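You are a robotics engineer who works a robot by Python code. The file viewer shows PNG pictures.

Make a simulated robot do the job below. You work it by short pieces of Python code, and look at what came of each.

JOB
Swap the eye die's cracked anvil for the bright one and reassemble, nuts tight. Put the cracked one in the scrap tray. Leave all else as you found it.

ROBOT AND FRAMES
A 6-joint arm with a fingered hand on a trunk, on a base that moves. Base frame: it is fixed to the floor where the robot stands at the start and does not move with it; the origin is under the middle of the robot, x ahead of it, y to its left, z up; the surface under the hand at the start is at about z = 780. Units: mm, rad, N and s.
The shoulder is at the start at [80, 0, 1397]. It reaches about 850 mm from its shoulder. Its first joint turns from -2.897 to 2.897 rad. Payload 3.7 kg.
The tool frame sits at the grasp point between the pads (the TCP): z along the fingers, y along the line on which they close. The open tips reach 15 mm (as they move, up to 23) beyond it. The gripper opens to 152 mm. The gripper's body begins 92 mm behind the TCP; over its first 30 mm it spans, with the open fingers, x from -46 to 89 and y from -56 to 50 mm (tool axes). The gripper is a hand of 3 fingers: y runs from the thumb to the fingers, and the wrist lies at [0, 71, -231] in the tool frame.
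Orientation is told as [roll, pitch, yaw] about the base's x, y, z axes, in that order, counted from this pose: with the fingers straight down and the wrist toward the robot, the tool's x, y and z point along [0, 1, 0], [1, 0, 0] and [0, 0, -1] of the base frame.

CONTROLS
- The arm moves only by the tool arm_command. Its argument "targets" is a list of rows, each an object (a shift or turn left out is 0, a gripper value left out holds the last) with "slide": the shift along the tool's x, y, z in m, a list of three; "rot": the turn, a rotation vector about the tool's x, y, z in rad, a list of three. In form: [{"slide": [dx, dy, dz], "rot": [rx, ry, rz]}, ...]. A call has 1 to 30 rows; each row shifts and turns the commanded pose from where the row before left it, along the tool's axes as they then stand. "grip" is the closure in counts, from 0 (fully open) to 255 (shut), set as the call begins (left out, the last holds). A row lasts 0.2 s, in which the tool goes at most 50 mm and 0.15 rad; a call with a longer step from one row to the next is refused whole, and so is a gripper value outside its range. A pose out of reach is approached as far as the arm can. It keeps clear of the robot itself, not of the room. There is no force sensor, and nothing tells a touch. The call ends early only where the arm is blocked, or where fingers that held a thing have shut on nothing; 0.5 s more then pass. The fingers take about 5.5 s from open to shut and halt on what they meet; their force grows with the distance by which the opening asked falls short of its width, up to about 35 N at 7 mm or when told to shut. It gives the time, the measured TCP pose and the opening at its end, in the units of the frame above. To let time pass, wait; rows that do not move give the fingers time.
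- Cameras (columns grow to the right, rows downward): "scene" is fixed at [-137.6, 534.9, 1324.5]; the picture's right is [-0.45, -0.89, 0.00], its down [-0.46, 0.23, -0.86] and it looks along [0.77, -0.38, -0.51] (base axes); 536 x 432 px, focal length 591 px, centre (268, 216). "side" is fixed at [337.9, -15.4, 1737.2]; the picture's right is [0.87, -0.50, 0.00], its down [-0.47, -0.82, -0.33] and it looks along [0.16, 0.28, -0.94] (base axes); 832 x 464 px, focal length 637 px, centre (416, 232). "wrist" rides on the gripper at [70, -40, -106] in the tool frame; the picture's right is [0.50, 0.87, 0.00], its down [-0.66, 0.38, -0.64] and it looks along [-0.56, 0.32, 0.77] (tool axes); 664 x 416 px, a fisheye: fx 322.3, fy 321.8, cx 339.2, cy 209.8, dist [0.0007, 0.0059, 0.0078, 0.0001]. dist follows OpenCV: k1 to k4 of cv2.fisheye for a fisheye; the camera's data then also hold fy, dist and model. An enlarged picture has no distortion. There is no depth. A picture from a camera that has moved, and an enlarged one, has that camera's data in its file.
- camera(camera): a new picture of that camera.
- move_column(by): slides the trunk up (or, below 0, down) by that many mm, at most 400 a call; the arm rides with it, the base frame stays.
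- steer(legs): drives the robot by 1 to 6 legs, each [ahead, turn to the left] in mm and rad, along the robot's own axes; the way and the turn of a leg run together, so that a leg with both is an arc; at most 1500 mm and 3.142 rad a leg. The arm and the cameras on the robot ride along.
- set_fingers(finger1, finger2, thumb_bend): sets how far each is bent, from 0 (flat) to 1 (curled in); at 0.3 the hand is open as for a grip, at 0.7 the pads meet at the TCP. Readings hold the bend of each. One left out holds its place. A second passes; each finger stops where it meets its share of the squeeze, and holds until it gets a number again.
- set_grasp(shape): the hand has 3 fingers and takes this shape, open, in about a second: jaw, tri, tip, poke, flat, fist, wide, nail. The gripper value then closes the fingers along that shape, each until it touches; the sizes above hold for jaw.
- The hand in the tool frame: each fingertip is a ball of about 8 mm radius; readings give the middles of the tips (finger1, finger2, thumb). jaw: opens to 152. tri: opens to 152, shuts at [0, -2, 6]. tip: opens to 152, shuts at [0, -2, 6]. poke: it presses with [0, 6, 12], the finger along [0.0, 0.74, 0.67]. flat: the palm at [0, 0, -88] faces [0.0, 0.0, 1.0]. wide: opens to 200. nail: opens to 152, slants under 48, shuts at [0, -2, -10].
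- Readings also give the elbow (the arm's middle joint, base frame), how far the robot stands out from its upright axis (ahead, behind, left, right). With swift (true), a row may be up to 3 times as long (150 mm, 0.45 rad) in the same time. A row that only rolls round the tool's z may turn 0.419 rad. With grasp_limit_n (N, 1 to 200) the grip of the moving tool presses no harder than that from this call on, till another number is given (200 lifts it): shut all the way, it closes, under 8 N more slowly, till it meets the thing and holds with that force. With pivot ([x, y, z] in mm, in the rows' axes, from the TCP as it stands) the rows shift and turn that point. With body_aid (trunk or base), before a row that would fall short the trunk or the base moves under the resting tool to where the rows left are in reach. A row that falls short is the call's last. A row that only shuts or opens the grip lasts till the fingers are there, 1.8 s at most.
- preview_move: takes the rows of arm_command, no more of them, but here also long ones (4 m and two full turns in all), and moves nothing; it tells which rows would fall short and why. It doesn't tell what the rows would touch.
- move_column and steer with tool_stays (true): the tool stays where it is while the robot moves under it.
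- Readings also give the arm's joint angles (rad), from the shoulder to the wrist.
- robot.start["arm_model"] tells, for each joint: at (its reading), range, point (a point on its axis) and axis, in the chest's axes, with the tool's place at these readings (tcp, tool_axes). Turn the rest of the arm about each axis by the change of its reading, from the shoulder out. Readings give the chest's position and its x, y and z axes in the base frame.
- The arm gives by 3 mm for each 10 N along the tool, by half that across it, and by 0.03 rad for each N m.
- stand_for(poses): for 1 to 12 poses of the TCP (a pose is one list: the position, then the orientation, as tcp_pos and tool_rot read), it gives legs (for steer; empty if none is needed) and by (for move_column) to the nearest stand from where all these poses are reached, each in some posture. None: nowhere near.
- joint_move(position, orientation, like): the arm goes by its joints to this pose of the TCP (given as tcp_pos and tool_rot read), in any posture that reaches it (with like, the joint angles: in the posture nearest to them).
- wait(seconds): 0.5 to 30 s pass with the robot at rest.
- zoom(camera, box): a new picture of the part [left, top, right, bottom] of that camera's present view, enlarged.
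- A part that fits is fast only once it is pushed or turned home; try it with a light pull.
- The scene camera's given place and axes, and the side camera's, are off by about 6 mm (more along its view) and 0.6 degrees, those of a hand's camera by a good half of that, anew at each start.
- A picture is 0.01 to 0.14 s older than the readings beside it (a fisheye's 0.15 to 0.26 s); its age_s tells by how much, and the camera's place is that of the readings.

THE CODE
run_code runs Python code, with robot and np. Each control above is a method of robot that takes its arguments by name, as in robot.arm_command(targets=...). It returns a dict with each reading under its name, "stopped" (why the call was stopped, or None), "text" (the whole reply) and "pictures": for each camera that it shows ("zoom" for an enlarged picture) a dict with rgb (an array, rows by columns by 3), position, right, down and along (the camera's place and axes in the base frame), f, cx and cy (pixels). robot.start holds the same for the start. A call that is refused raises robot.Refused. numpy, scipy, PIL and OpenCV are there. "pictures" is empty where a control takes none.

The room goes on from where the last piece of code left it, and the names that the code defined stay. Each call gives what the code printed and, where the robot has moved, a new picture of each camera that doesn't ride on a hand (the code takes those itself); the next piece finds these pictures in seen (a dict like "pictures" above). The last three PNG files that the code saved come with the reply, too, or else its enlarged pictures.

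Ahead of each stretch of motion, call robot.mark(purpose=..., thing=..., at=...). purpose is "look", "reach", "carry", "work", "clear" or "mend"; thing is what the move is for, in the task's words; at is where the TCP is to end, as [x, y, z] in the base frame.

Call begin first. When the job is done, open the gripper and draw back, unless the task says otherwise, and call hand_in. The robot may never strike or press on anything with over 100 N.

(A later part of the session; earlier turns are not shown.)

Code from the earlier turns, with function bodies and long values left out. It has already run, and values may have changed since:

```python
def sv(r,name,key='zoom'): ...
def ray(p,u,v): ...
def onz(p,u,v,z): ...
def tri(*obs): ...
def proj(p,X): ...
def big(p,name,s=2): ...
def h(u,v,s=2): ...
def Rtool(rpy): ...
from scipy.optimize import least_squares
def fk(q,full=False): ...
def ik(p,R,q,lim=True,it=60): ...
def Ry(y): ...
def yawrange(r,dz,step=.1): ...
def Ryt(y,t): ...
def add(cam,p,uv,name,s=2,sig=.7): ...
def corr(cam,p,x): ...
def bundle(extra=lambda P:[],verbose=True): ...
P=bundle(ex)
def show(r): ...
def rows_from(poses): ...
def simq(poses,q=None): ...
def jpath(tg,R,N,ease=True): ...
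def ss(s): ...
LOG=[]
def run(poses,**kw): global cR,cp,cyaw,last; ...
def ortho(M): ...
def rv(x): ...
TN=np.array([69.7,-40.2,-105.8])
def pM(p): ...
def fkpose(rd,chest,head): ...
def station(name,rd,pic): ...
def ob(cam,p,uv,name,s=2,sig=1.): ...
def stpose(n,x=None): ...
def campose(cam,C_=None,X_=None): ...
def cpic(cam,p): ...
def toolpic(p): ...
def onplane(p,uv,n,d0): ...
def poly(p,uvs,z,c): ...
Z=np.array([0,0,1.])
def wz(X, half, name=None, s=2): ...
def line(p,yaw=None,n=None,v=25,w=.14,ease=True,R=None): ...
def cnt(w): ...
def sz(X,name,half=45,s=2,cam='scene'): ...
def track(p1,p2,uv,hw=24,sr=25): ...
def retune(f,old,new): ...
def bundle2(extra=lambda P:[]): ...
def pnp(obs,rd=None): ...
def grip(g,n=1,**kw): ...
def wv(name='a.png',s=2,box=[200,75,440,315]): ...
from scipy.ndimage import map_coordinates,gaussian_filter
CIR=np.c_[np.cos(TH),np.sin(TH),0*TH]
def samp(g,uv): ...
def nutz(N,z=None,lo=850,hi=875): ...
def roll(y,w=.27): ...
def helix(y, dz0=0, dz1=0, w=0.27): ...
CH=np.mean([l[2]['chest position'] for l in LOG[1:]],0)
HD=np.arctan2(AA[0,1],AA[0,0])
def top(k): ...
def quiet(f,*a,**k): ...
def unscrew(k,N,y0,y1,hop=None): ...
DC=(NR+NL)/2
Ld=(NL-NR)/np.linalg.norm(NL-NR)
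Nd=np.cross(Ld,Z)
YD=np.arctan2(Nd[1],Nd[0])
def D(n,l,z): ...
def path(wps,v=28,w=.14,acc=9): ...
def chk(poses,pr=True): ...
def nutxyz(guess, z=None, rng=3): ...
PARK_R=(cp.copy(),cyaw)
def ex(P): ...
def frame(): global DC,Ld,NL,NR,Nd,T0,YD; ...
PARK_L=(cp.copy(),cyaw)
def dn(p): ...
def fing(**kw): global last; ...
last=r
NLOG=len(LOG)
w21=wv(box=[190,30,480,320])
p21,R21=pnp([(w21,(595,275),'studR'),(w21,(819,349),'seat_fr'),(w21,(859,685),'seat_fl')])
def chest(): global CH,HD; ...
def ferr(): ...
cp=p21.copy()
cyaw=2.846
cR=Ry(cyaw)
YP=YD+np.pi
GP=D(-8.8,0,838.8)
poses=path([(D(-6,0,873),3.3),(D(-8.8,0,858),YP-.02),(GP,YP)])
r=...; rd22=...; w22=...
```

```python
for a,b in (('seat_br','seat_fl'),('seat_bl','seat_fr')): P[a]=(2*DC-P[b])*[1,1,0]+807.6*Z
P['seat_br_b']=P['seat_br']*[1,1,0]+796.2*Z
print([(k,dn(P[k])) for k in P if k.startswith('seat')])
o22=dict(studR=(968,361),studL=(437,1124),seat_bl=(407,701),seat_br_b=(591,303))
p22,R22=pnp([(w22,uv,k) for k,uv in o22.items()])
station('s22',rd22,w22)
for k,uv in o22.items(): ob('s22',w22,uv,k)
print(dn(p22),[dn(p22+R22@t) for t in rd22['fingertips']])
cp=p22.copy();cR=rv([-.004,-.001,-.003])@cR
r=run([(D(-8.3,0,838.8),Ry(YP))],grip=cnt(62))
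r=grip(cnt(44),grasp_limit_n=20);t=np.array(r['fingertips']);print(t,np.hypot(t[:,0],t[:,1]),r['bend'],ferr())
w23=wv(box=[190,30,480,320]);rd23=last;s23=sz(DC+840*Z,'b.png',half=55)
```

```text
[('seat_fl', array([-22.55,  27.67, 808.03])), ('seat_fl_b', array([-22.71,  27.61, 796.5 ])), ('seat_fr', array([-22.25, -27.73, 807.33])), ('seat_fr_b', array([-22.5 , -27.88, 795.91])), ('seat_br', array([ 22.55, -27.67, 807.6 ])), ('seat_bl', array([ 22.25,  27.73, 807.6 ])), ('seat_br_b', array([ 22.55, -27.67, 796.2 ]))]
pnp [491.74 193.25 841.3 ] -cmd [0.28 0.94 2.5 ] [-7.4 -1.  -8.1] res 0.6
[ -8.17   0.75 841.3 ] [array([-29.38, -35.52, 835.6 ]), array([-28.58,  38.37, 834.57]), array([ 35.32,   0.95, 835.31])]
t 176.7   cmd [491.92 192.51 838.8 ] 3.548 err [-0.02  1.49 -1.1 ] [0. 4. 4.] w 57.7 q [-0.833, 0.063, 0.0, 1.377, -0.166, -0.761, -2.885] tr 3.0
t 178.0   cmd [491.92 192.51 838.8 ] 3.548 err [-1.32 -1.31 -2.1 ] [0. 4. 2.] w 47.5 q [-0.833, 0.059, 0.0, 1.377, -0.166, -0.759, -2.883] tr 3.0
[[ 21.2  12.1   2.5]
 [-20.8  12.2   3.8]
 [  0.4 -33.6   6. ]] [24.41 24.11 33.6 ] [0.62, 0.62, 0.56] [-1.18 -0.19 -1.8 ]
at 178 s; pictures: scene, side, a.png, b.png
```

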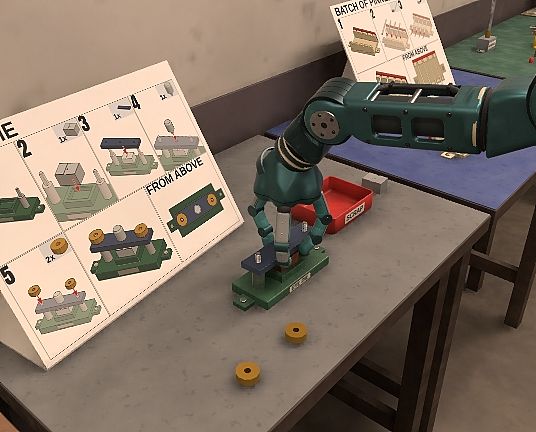

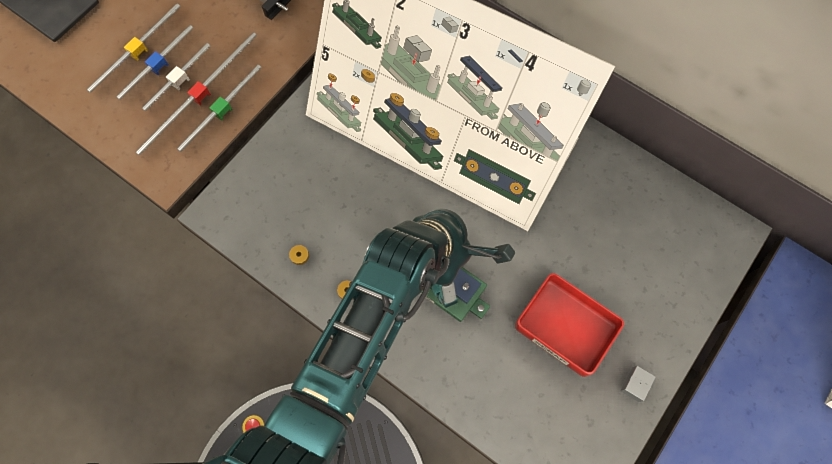

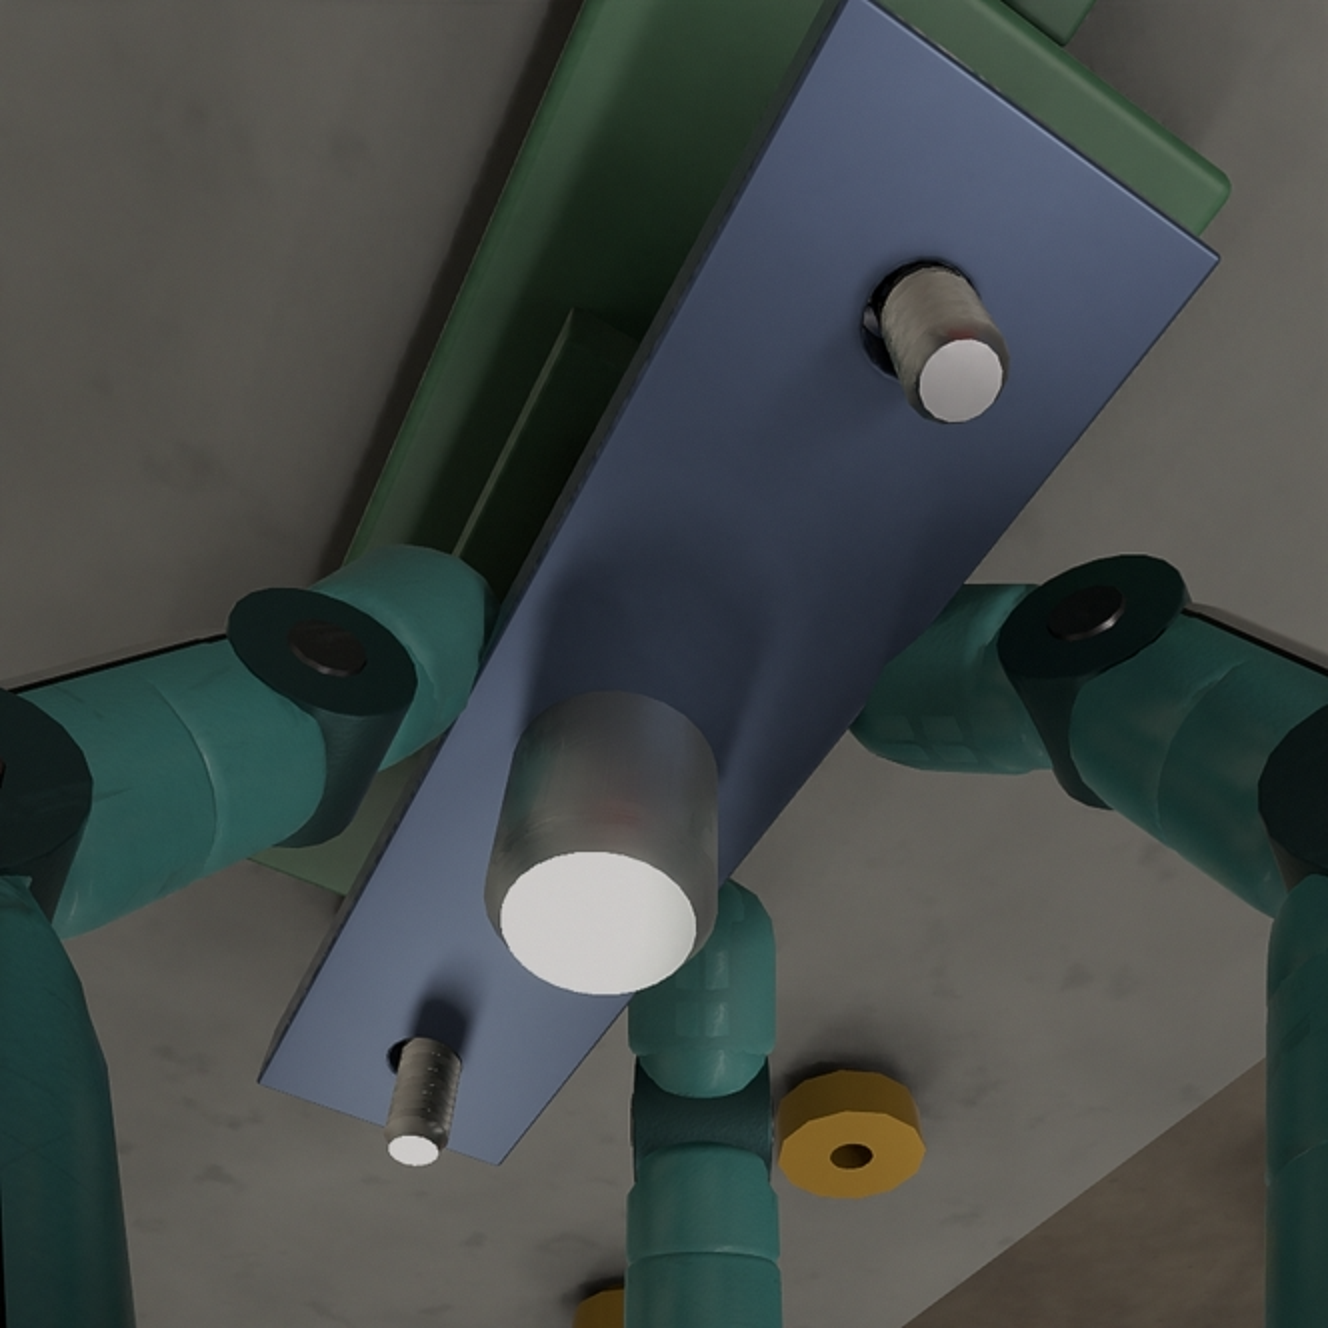

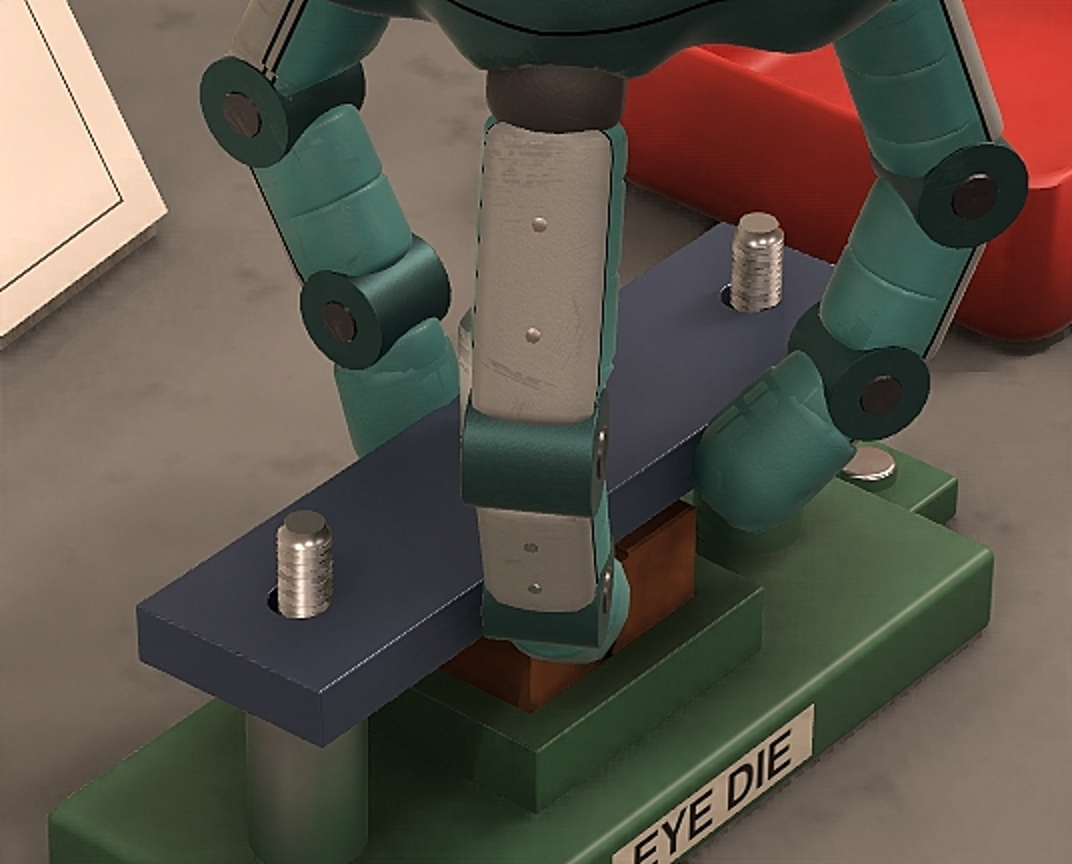

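```python
PLM=dict(fl=(-17.5,69.2,0),fr=(-17.5,-69.2,0),bl=(17.5,69.2,0),br=(17.5,-69.2,0),punch=(0,0,23.1),hL=(0,53.8,0),hR=(0,-53.8,0),bl_b=(17.5,69.2,-10),br_b=(17.5,-69.2,-10))
RD=np.array([Nd,Ld,Z]).T
def objpose(pic,obs,model,t0,Rinit):
    def res(x): 
        R=rv(x[3:])@Rinit
        return np.ravel([proj(toolpic(pic),x[:3]+R@model[k])[0]-h(*uv) for k,uv in obs.items()])
    s=least_squares(res,np.r_[t0,0,0,0],x_scale=[1,1,1,.01,.01,.01]);print('in tool',s.x[:3],'rot deg',np.degrees(s.x[3:]),'res',np.abs(s.fun).max().round(1))
    return s.x[:3],rv(s.x[3:])@Rinit
RPT=Ry(YP).T@RD
objpose(w22,dict(fr=(1223,262),fl=(520,1143),bl=(283,1062),br=(881,7),punch=(632,898)),PLM,[0,-9,0],RPT)
objpose(w23,dict(fr=(1220,257),fl=(500,1165),bl=(258,1081),punch=(598,922)),PLM,[0,-9,0],RPT)
pnp([(w23,(961,379),'studR'),(w23,(413,1150),'studL'),(w23,(573,306),'seat_br_b')])
robot.mark(purpose='carry',thing='blue plate with the punch',at=list(map(float,D(-110,140,806))))
r=run(line(D(-11.3,0,843),n=3));t=np.array(r['fingertips']);print(t,np.hypot(t[:,0],t[:,1]),r['bend'],ferr())
PB=[180,8,492,320]
w24=wv(box=PB);rd24=last;s24=sz(DC+840*Z,'b.png',half=55,s=1)
```

```text
in tool [ 0.08 -7.94  2.66] rot deg [-0.69 -0.51  0.23] res 1.3
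in tool [  0.25 -10.81  -2.37] rot deg [-1.72 -0.13 -0.06] res 0.8
pnp [490.08 192.11 836.63] -cmd [-1.84 -0.4  -2.17] [-4.   7.3 -0.8] res 0.6
t 179.1   cmd [489.16 191.32 843.  ] 3.548 err [ 0.54  0.68 -2.2 ] [-1.  6.  4.] w 47.0 q [-0.834, 0.049, 0.0, 1.405, -0.164, -0.777, -2.885] tr 3.0
[[ 22.1  13.    3.6]
 [-22.9  12.8   3.5]
 [  0.4 -33.6   6. ]] [25.64 26.23 33.6 ] [0.62, 0.62, 0.57] [-0.59  0.29 -2.2 ]
at 179 s; pictures: scene, side, a.png, b.png
```

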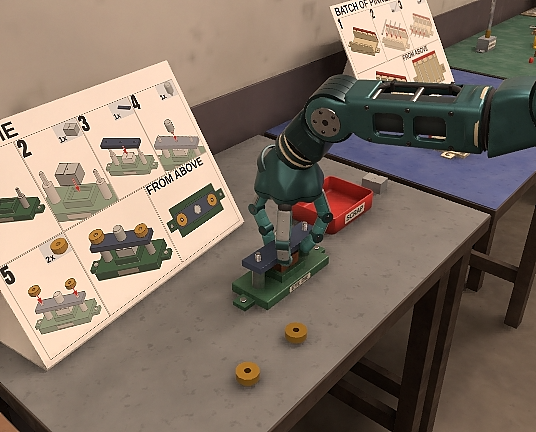

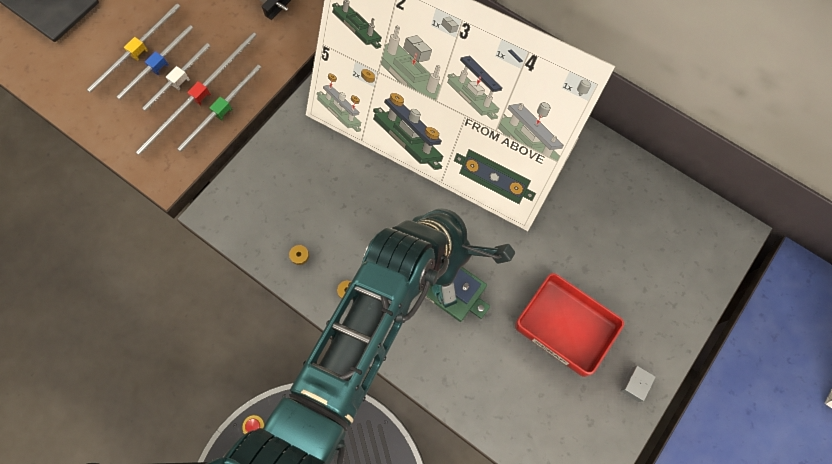

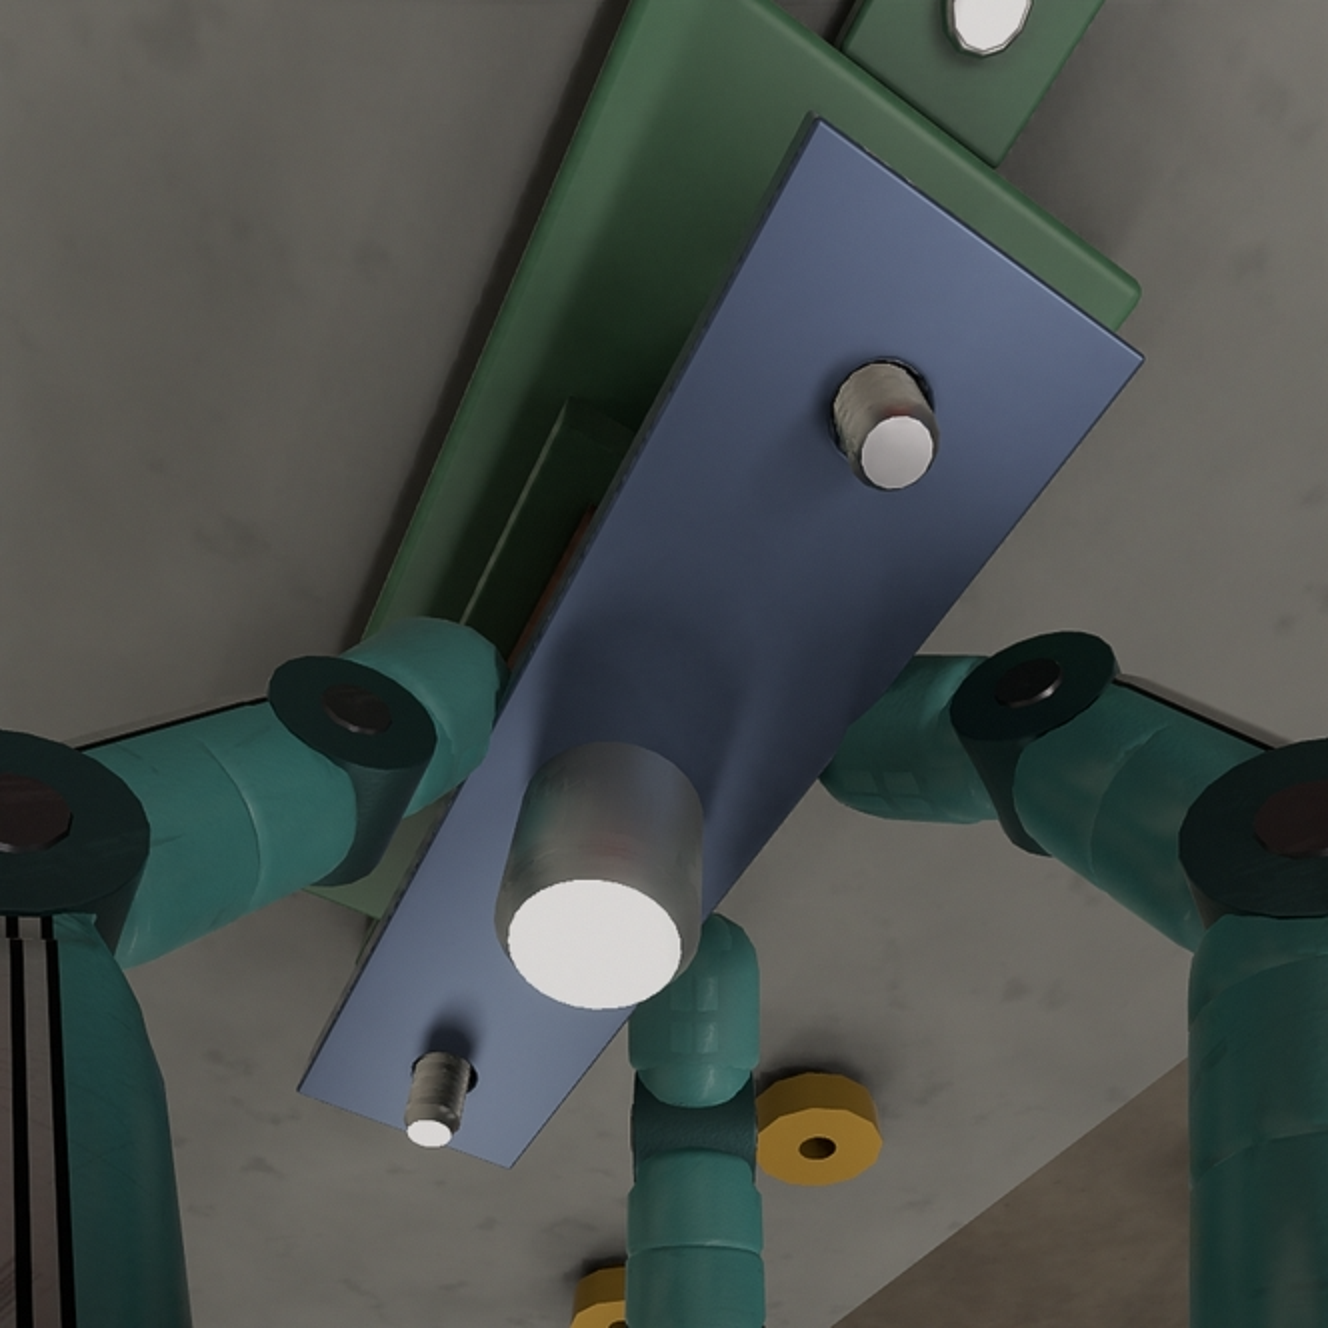

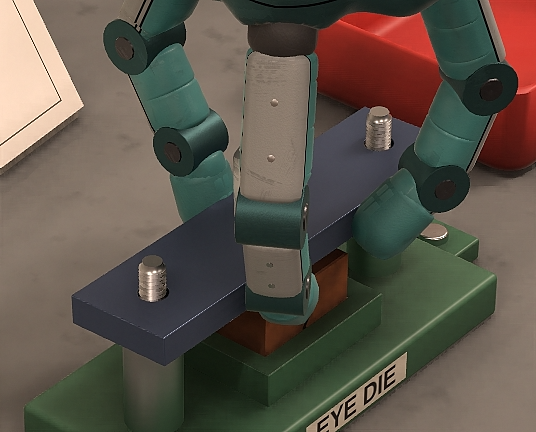

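```python
objpose(w24,dict(fr=(1144,357),fl=(511,1168),bl=(297,1089),br=(819,119),punch=(595,944)),PLM,[0,-9,0],RPT)
pnp([(w24,(897,452),'studR'),(w24,(429,1133),'studL'),(w24,(569,397),'seat_br_b')])
r=run(line(D(-11,0,874),n=6));t=np.array(r['fingertips']);print(t,np.hypot(t[:,0],t[:,1]),r['bend'],ferr())
w25=wv(box=PB);rd25=last;s25=sz(DC+855*Z,'b.png',half=55)
def holefit(c,z,guess,rng=4,rad=4.3):
    im=z['rgb'].astype(float);g=gaussian_filter(im[...,0]-im[...,2],.6);best=(-1e9,)
    for stp,rg in ((.5,rng),(.05,.5)):
        for a in np.arange(-rg,rg+1e-6,stp):
            for b in np.arange(-rg,rg+1e-6,stp):
                X=guess+[a,b,0];s=np.clip(samp(g,proj(c,X+(rad+.4)*CIR))-samp(g,proj(c,X+(rad-.4)*CIR)),-20,90).mean()
                if s>best[0]: best=(s,X)
        guess=best[1]
    return best[1],round(float(best[0]),1)
def parked(g):
    out=[]
    for cam,hf in (('scene',45),('side',70)):
        z=sz(g,None,half=hf,cam=cam);c=cpic(cam,z);X,s=holefit(c,z,g);print(cam,X,s);out.append((c,*proj(c,X)[0]))
    return tri(*out)
print(parked(PARK_L[0]*[1,1,0]+795.9*Z));print(parked(PARK_R[0]*[1,1,0]+795.9*Z))
```

```text
in tool [  0.26 -11.53  -1.44] rot deg [-2.53 -0.49 -0.06] res 0.8
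pnp [488.67 191.02 840.31] -cmd [-0.49 -0.3  -2.69] [-4.7  5.9  0.2] res 0.5
t 180.8   cmd [489.44 191.44 874.  ] 3.548 err [-0.44  0.66 -1.5 ] [-1.  6.  4.] w 47.8 q [-0.833, 0.033, 0.0, 1.545, -0.145, -0.901, -2.913] tr 3.0
[[ 22.1  13.    3.6]
 [-22.9  12.8   3.5]
 [  0.4 -33.6   6. ]] [25.64 26.23 33.6 ] [0.62, 0.62, 0.56] [-0.63  0.31 -2.14]
scene [333.42 329.36 795.9 ] 61.9
side [334.12 328.56 795.9 ] 71.8
(array([334.16, 328.95, 795.  ]), [0.08, 0.08])
scene [370.97 242.03 795.9 ] 53.9
side [369.57 243.83 795.9 ] 19.9
(array([369.38, 243.16, 797.72]), [0.2, 0.2])
at 181 s; pictures: scene, side, a.png, b.png
```

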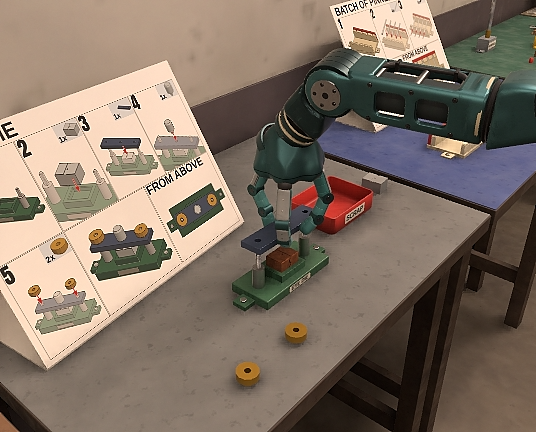

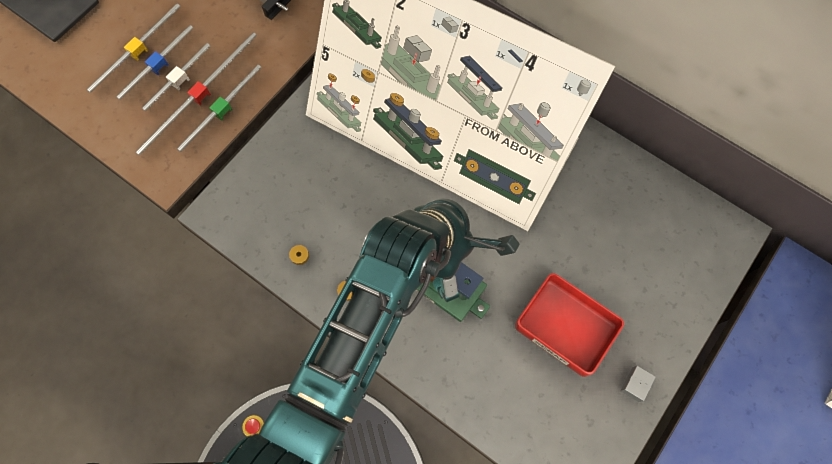

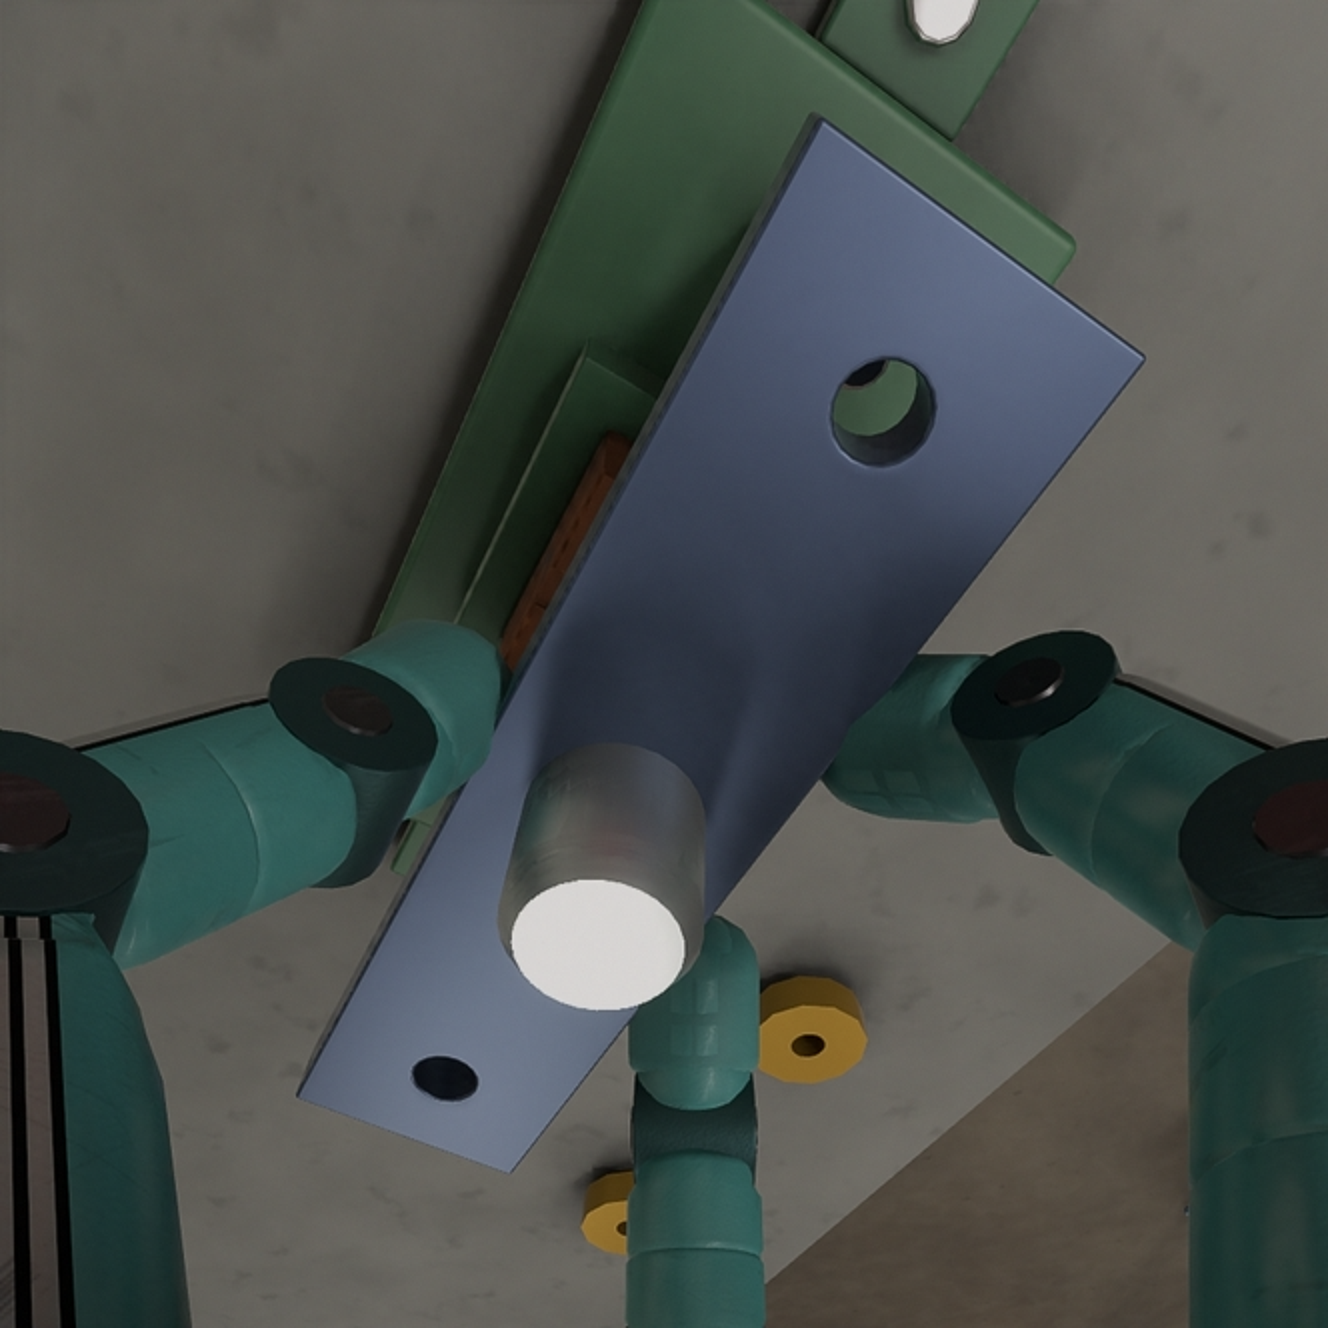

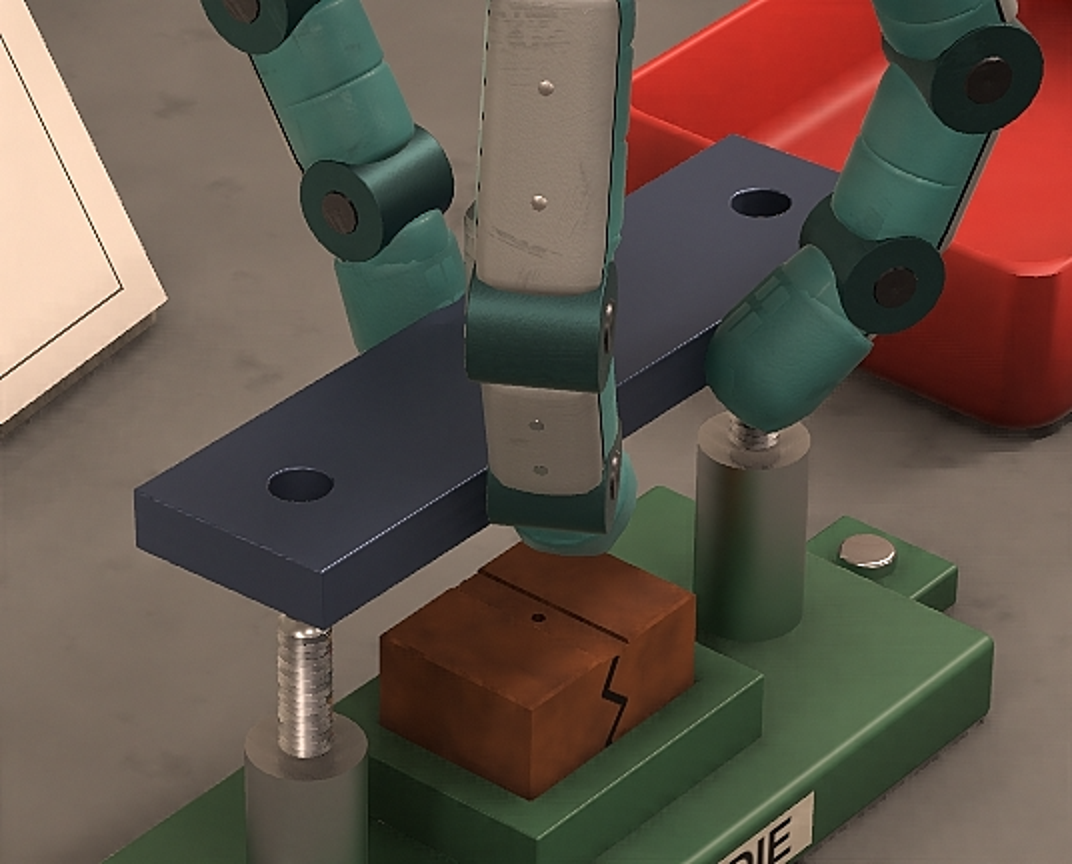

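```python
PC=np.array([352.8,285.3,0]);tgt=PC-11.2*Nd
poses=path([(D(-50,25,877),YP),(tgt+835*Z-8*Ld,YP),(tgt+818*Z,YP),(tgt+806*Z,YP)],v=24,acc=6)
if chk(poses):
    r=run(poses);t=np.array(r['fingertips']);print(t,ferr())
    w26=wv(box=PB,s=1);rd26=last;s26=sz(PC+805*Z,'b.png',half=62)
```

```text
[-13.96   1.35 874.66  -2.74] [ 1.57 -0.91 -2.91  0.  ]
[-21.82   5.52 875.91  -2.74] [ 1.6  -0.92 -2.89  0.  ]
[-34.14  13.45 876.82  -2.74] [ 1.64 -0.93 -2.84  0.  ]
[-50.6   25.46 876.99  -2.74] [ 1.68 -0.95 -2.78  0.01]
[-65.87  42.74 873.8   -2.74] [ 1.69 -0.96 -2.68  0.  ]
[-78.14  61.81 868.2   -2.74] [ 1.68 -0.96 -2.57  0.01]
[-88.96  81.35 861.4   -2.74] [ 1.65 -0.97 -2.46  0.01]
[-97.98  99.56 854.14  -2.74] [ 1.61 -0.98 -2.37  0.01]
[-104.98  115.29  846.78   -2.74] [ 1.57 -0.98 -2.28  0.  ]
[-109.76  128.21  838.91   -2.74] [ 1.52 -0.98 -2.21  0.  ]
[-110.69  136.31  828.9    -2.74] [ 1.45 -0.96 -2.16  0.  ]
[-110.62  140.12  819.52   -2.74] [ 1.4  -0.93 -2.13  0.  ]
[-110.62  140.22  812.17   -2.74] [ 1.36 -0.9  -2.11  0.  ]
[-110.62  140.22  807.67   -2.74] [ 1.33 -0.89 -2.09  0.  ]
[-110.62  140.22  806.     -2.74] [ 1.33 -0.88 -2.09  0.  ]
15 rows ok q4min 1.33 q6min -0.98 |q7| 2.91
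t 184.3   cmd [342.51 280.87 806.  ] 3.548 err [ 0.29 -0.17 -1.1 ] [2. 2. 1.] w 47.8 q [-1.419, 0.007, 0.0, 1.311, -0.616, -0.874, -2.08] tr 3.0
[[ 22.1  13.    3.6]
 [-22.9  12.8   3.5]
 [  0.4 -33.6   6. ]] [-0.02  1.62 -1.1 ]
at 184 s; pictures: scene, side, a.png, b.png
```

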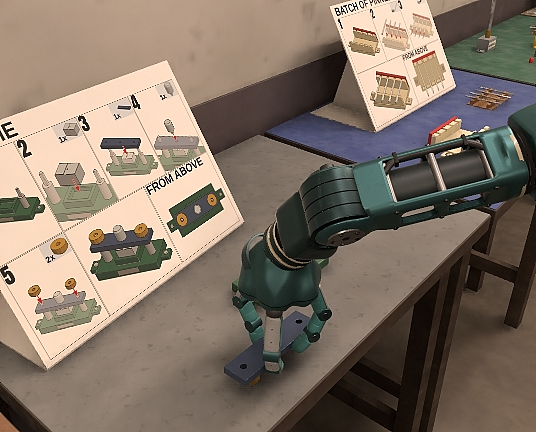

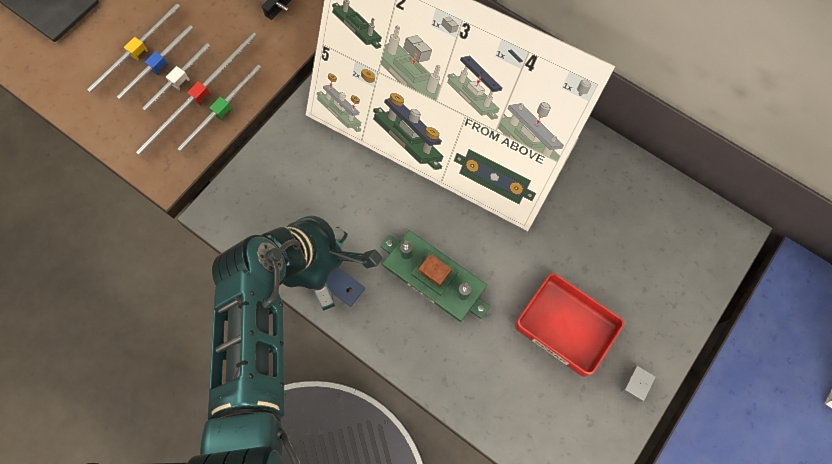

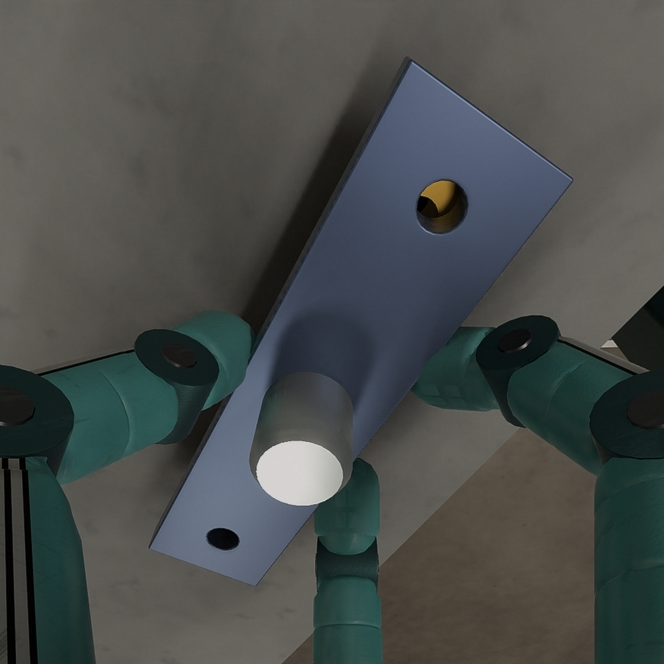

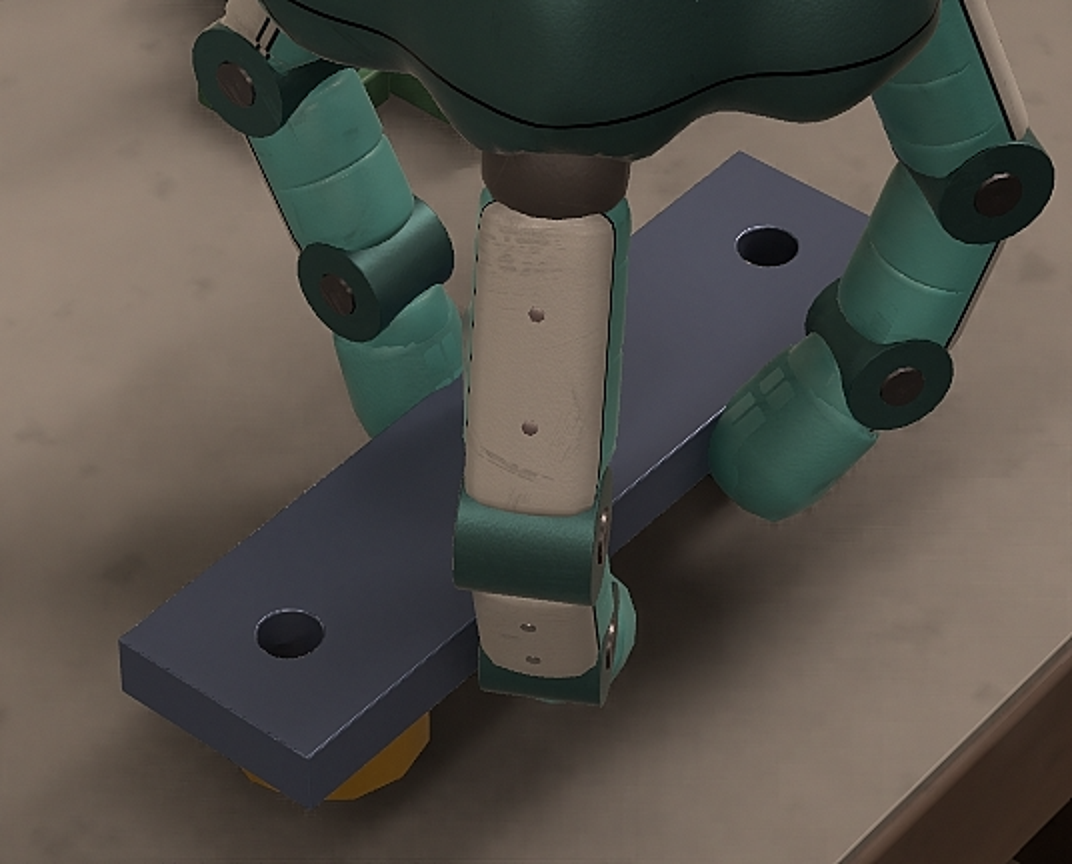

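```python
r=run(line(cp-.6*Z,n=1))
robot.mark(purpose='clear',thing='blue plate with the punch',at=list(map(float,cp)))
PARK_P=(cp.copy(),cyaw)
r=grip(cnt(66));print(r['fingertips'],ferr())
w27=wv(box=PB,s=1,name='c.png');rd27=last;s27=sz(PC+805*Z,'b.png',half=62,s=1)
t27=robot.zoom(camera='side',box=[365,235,505,313])['pictures']['zoom'];big(t27,'a.png')
print([track(s26,s27,uv,10)-uv for uv in [(120,641),(739,151),(311,757)]])
```

```text
t 185.0   cmd [342.51 280.87 805.4 ] 3.548 err [ 0.29 -0.27 -0.6 ] [2. 2. 1.] w 47.8 q [-1.419, 0.005, 0.0, 1.309, -0.618, -0.873, -2.079] tr 3.0
t 186.4   cmd [342.51 280.87 805.4 ] 3.548 err [ 0.49  0.03 -0.6 ] [3. 1. 1.] w 66.8 q [-1.419, 0.005, 0.0, 1.307, -0.62, -0.869, -2.075] tr 3.0
[[35.9, 21.2, 5.3], [-35.3, 20.8, 5.9], [0.1, -42.1, 6.0]] [-0.4   0.52 -1.99]
[array([2.27, 8.28]), array([ 0.75, -2.31]), array([ 1.97, 13.74])]
at 186 s; pictures: scene, side, c.png, b.png, a.png
```

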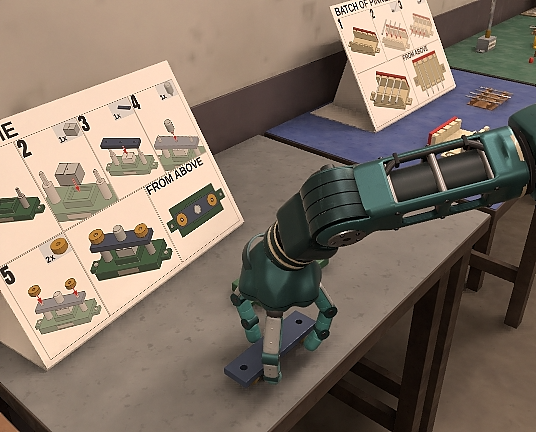

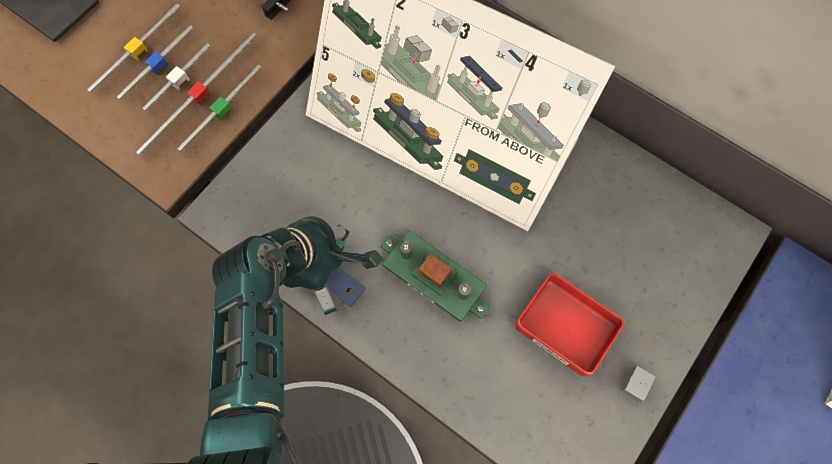

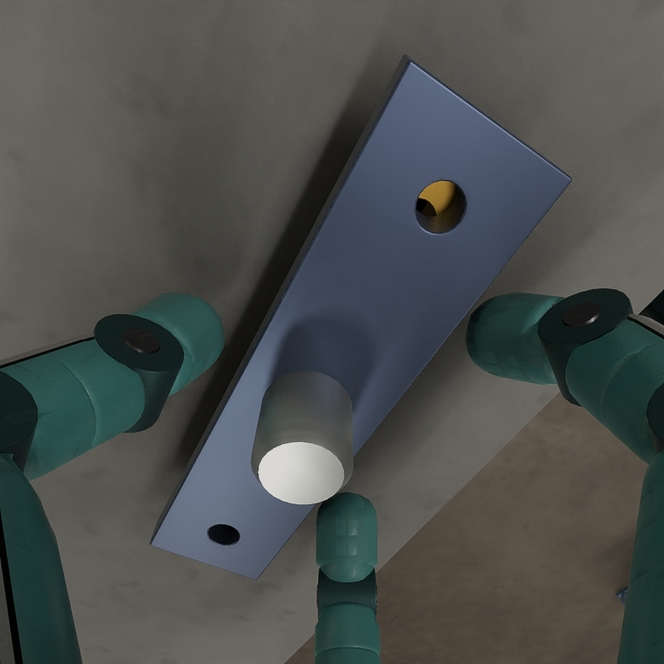

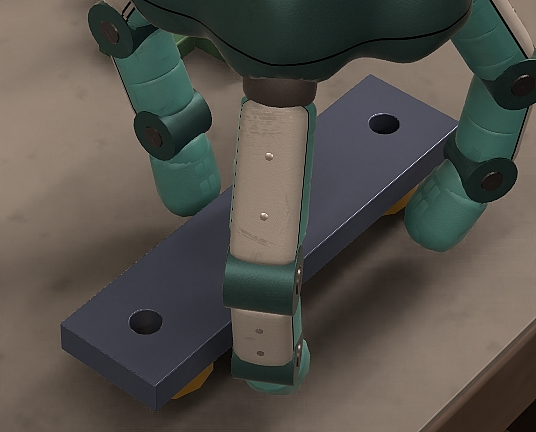

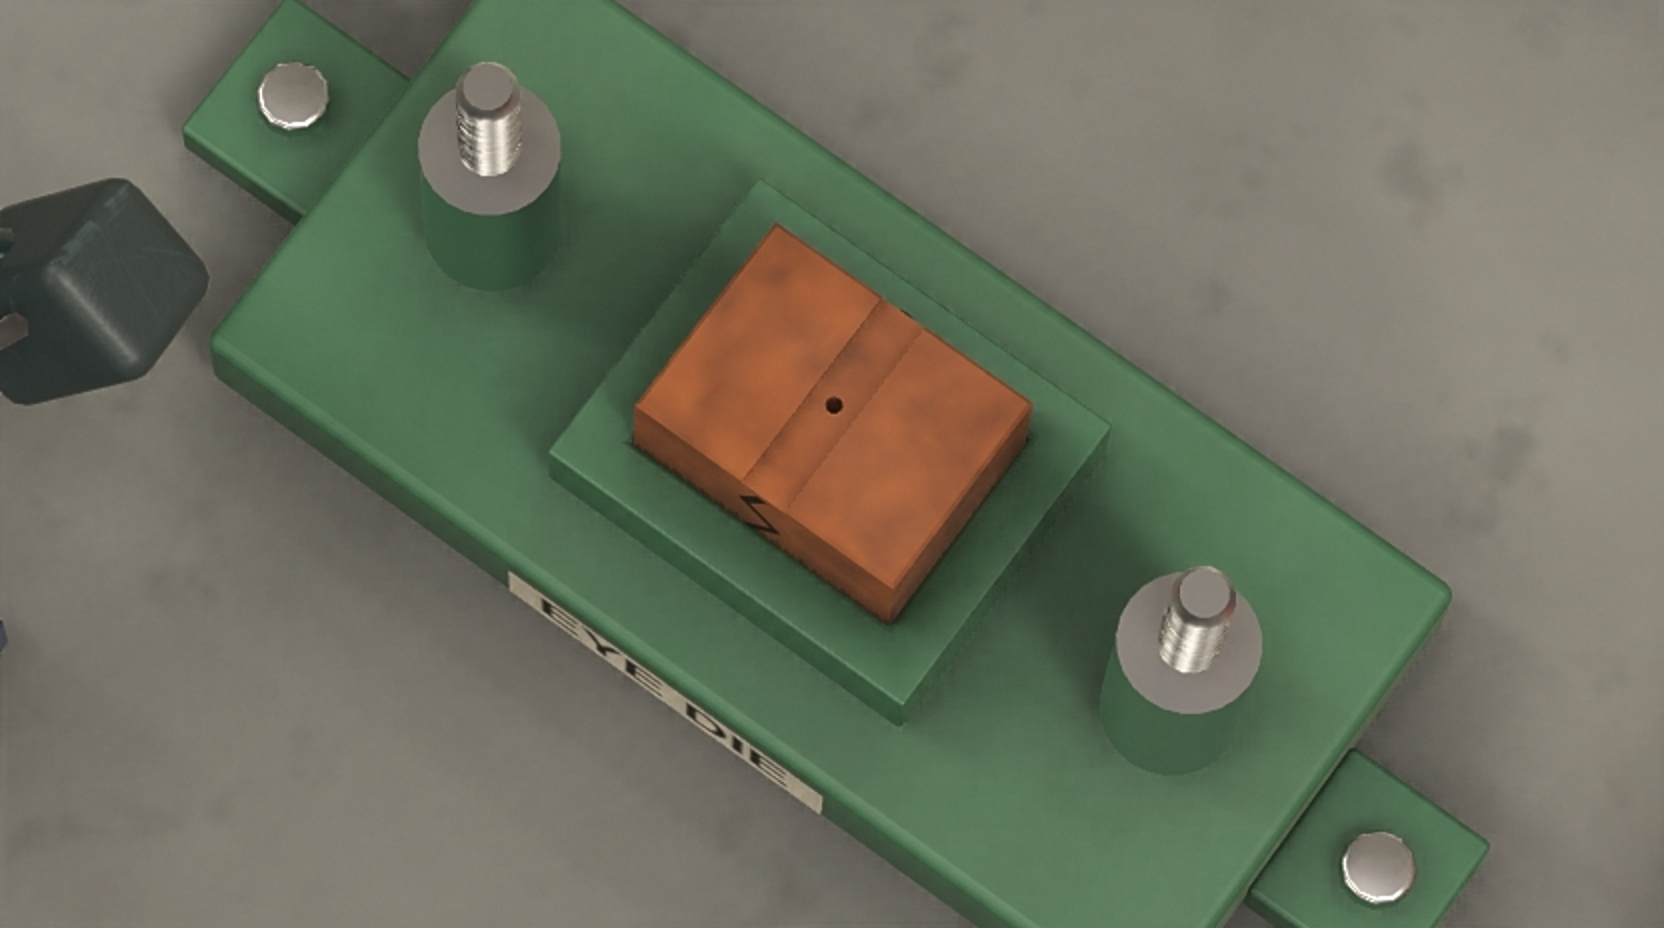

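```python
cs,ct=cpic('scene',s25),cpic('side',t27)
for k,a,b in [('o_hole',(539,618),(834,405)),('o_fl',(533,709),(635,405)),('o_fr',(695,596),(893,588)),('o_bl',(380,636),(777,224)),('seat_fl',(539,836),(550,454)),('seat_fr',(763,676),(904,704))]:
    X,e=tri((cs,*h(*a)),(ct,*h(*b)));print(k,dn(X),e);ob('scene',s25,a,k);ob('side',t27,b,k)
    if k not in P:P[k]=X
for k,b in dict(seat_bl=(762,179),seat_br=(1111,427),o_br=(1033,406)).items(): ob('side',t27,b,k);print(k,dn(onz(ct,*h(*b),807.6 if k[0]=='s' else P['o_fl'][2])))
cp=cp+[-.3,0,-1.6];cR=rv([0,.003,.001])@cR;PARK_P=(cp.copy(),cyaw)
GA=D(-15.5,0,824.2)
poses=path([(cp+32*Z,YP),(D(-75,70,872),YP),(D(-22,5,868),YP),(GA+22*Z,YP),(GA,YP)])
if chk(poses):
    robot.mark(purpose='reach',thing='cracked anvil',at=list(map(float,GA)))
    r=run(poses,grip=cnt(70));w28=wv(box=PB);rd28=last;s28=sz(DC+825*Z,'b.png',half=55,s=1);print(ferr(),r['fingertips'])
```

```text
o_hole [ -0.06  -0.04 822.86] [0.0, 0.0]
o_fl [-15.11  19.87 823.66] [0.01, 0.01]
o_fr [-14.87 -19.82 823.15] [0.04, 0.04]
o_bl [ 14.89  19.68 823.19] [0.09, 0.09]
seat_fl [-22.9   27.38 808.14] [0.21, 0.21]
seat_fr [-22.54 -27.8  807.38] [0.03, 0.03]
seat_bl [ 22.74  27.34 807.6 ]
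seat_br [ 22.41 -27.91 807.6 ]
o_br [ 14.47 -20.27 823.66]
[-110.89  140.34  808.67   -2.74] [ 1.33 -0.89 -2.09  0.  ]
[-110.89  140.34  821.91   -2.74] [ 1.4  -0.93 -2.13  0.  ]
[-109.57  137.38  842.69   -2.74] [ 1.51 -1.   -2.19  0.  ]
[-100.2   117.13  857.55   -2.74] [ 1.59 -1.01 -2.31  0.  ]
[-88.98  94.49 867.12  -2.74] [ 1.65 -1.   -2.42  0.  ]
[-75.9   71.39 871.97  -2.74] [ 1.67 -0.98 -2.54  0.  ]
[-60.08  49.45 871.7   -2.74] [ 1.65 -0.95 -2.65  0.  ]
[-43.29  28.57 870.86  -2.74] [ 1.62 -0.92 -2.76  0.  ]
[-27.89  10.88 869.34  -2.74] [ 1.58 -0.89 -2.85  0.01]
[-17.44   1.45 859.14  -2.74] [ 1.51 -0.84 -2.89  0.  ]
[-15.5    0.   844.31  -2.74] [ 1.44 -0.78 -2.88  0.  ]
[-15.5    0.   833.41  -2.74] [ 1.38 -0.74 -2.87  0.  ]
[-15.5    0.   826.71  -2.74] [ 1.35 -0.71 -2.87  0.  ]
[-15.5    0.   824.2   -2.74] [ 1.34 -0.7  -2.86  0.  ]
14 rows ok q4min 1.33 q6min -1.01 |q7| 2.89
t 189.4   cmd [485.31 189.66 824.2 ] 3.548 err [0.99 0.84 1.  ] [3. 1. 1.] w 70.5 q [-0.834, 0.049, 0.0, 1.342, -0.175, -0.707, -2.869] tr 3.0
[0.51 1.02 0.93] [[36.3, 22.0, 5.9], [-38.0, 21.7, 5.2], [0.1, -43.2, 6.3]]
at 189 s; pictures: scene, side, a.png, b.png
```

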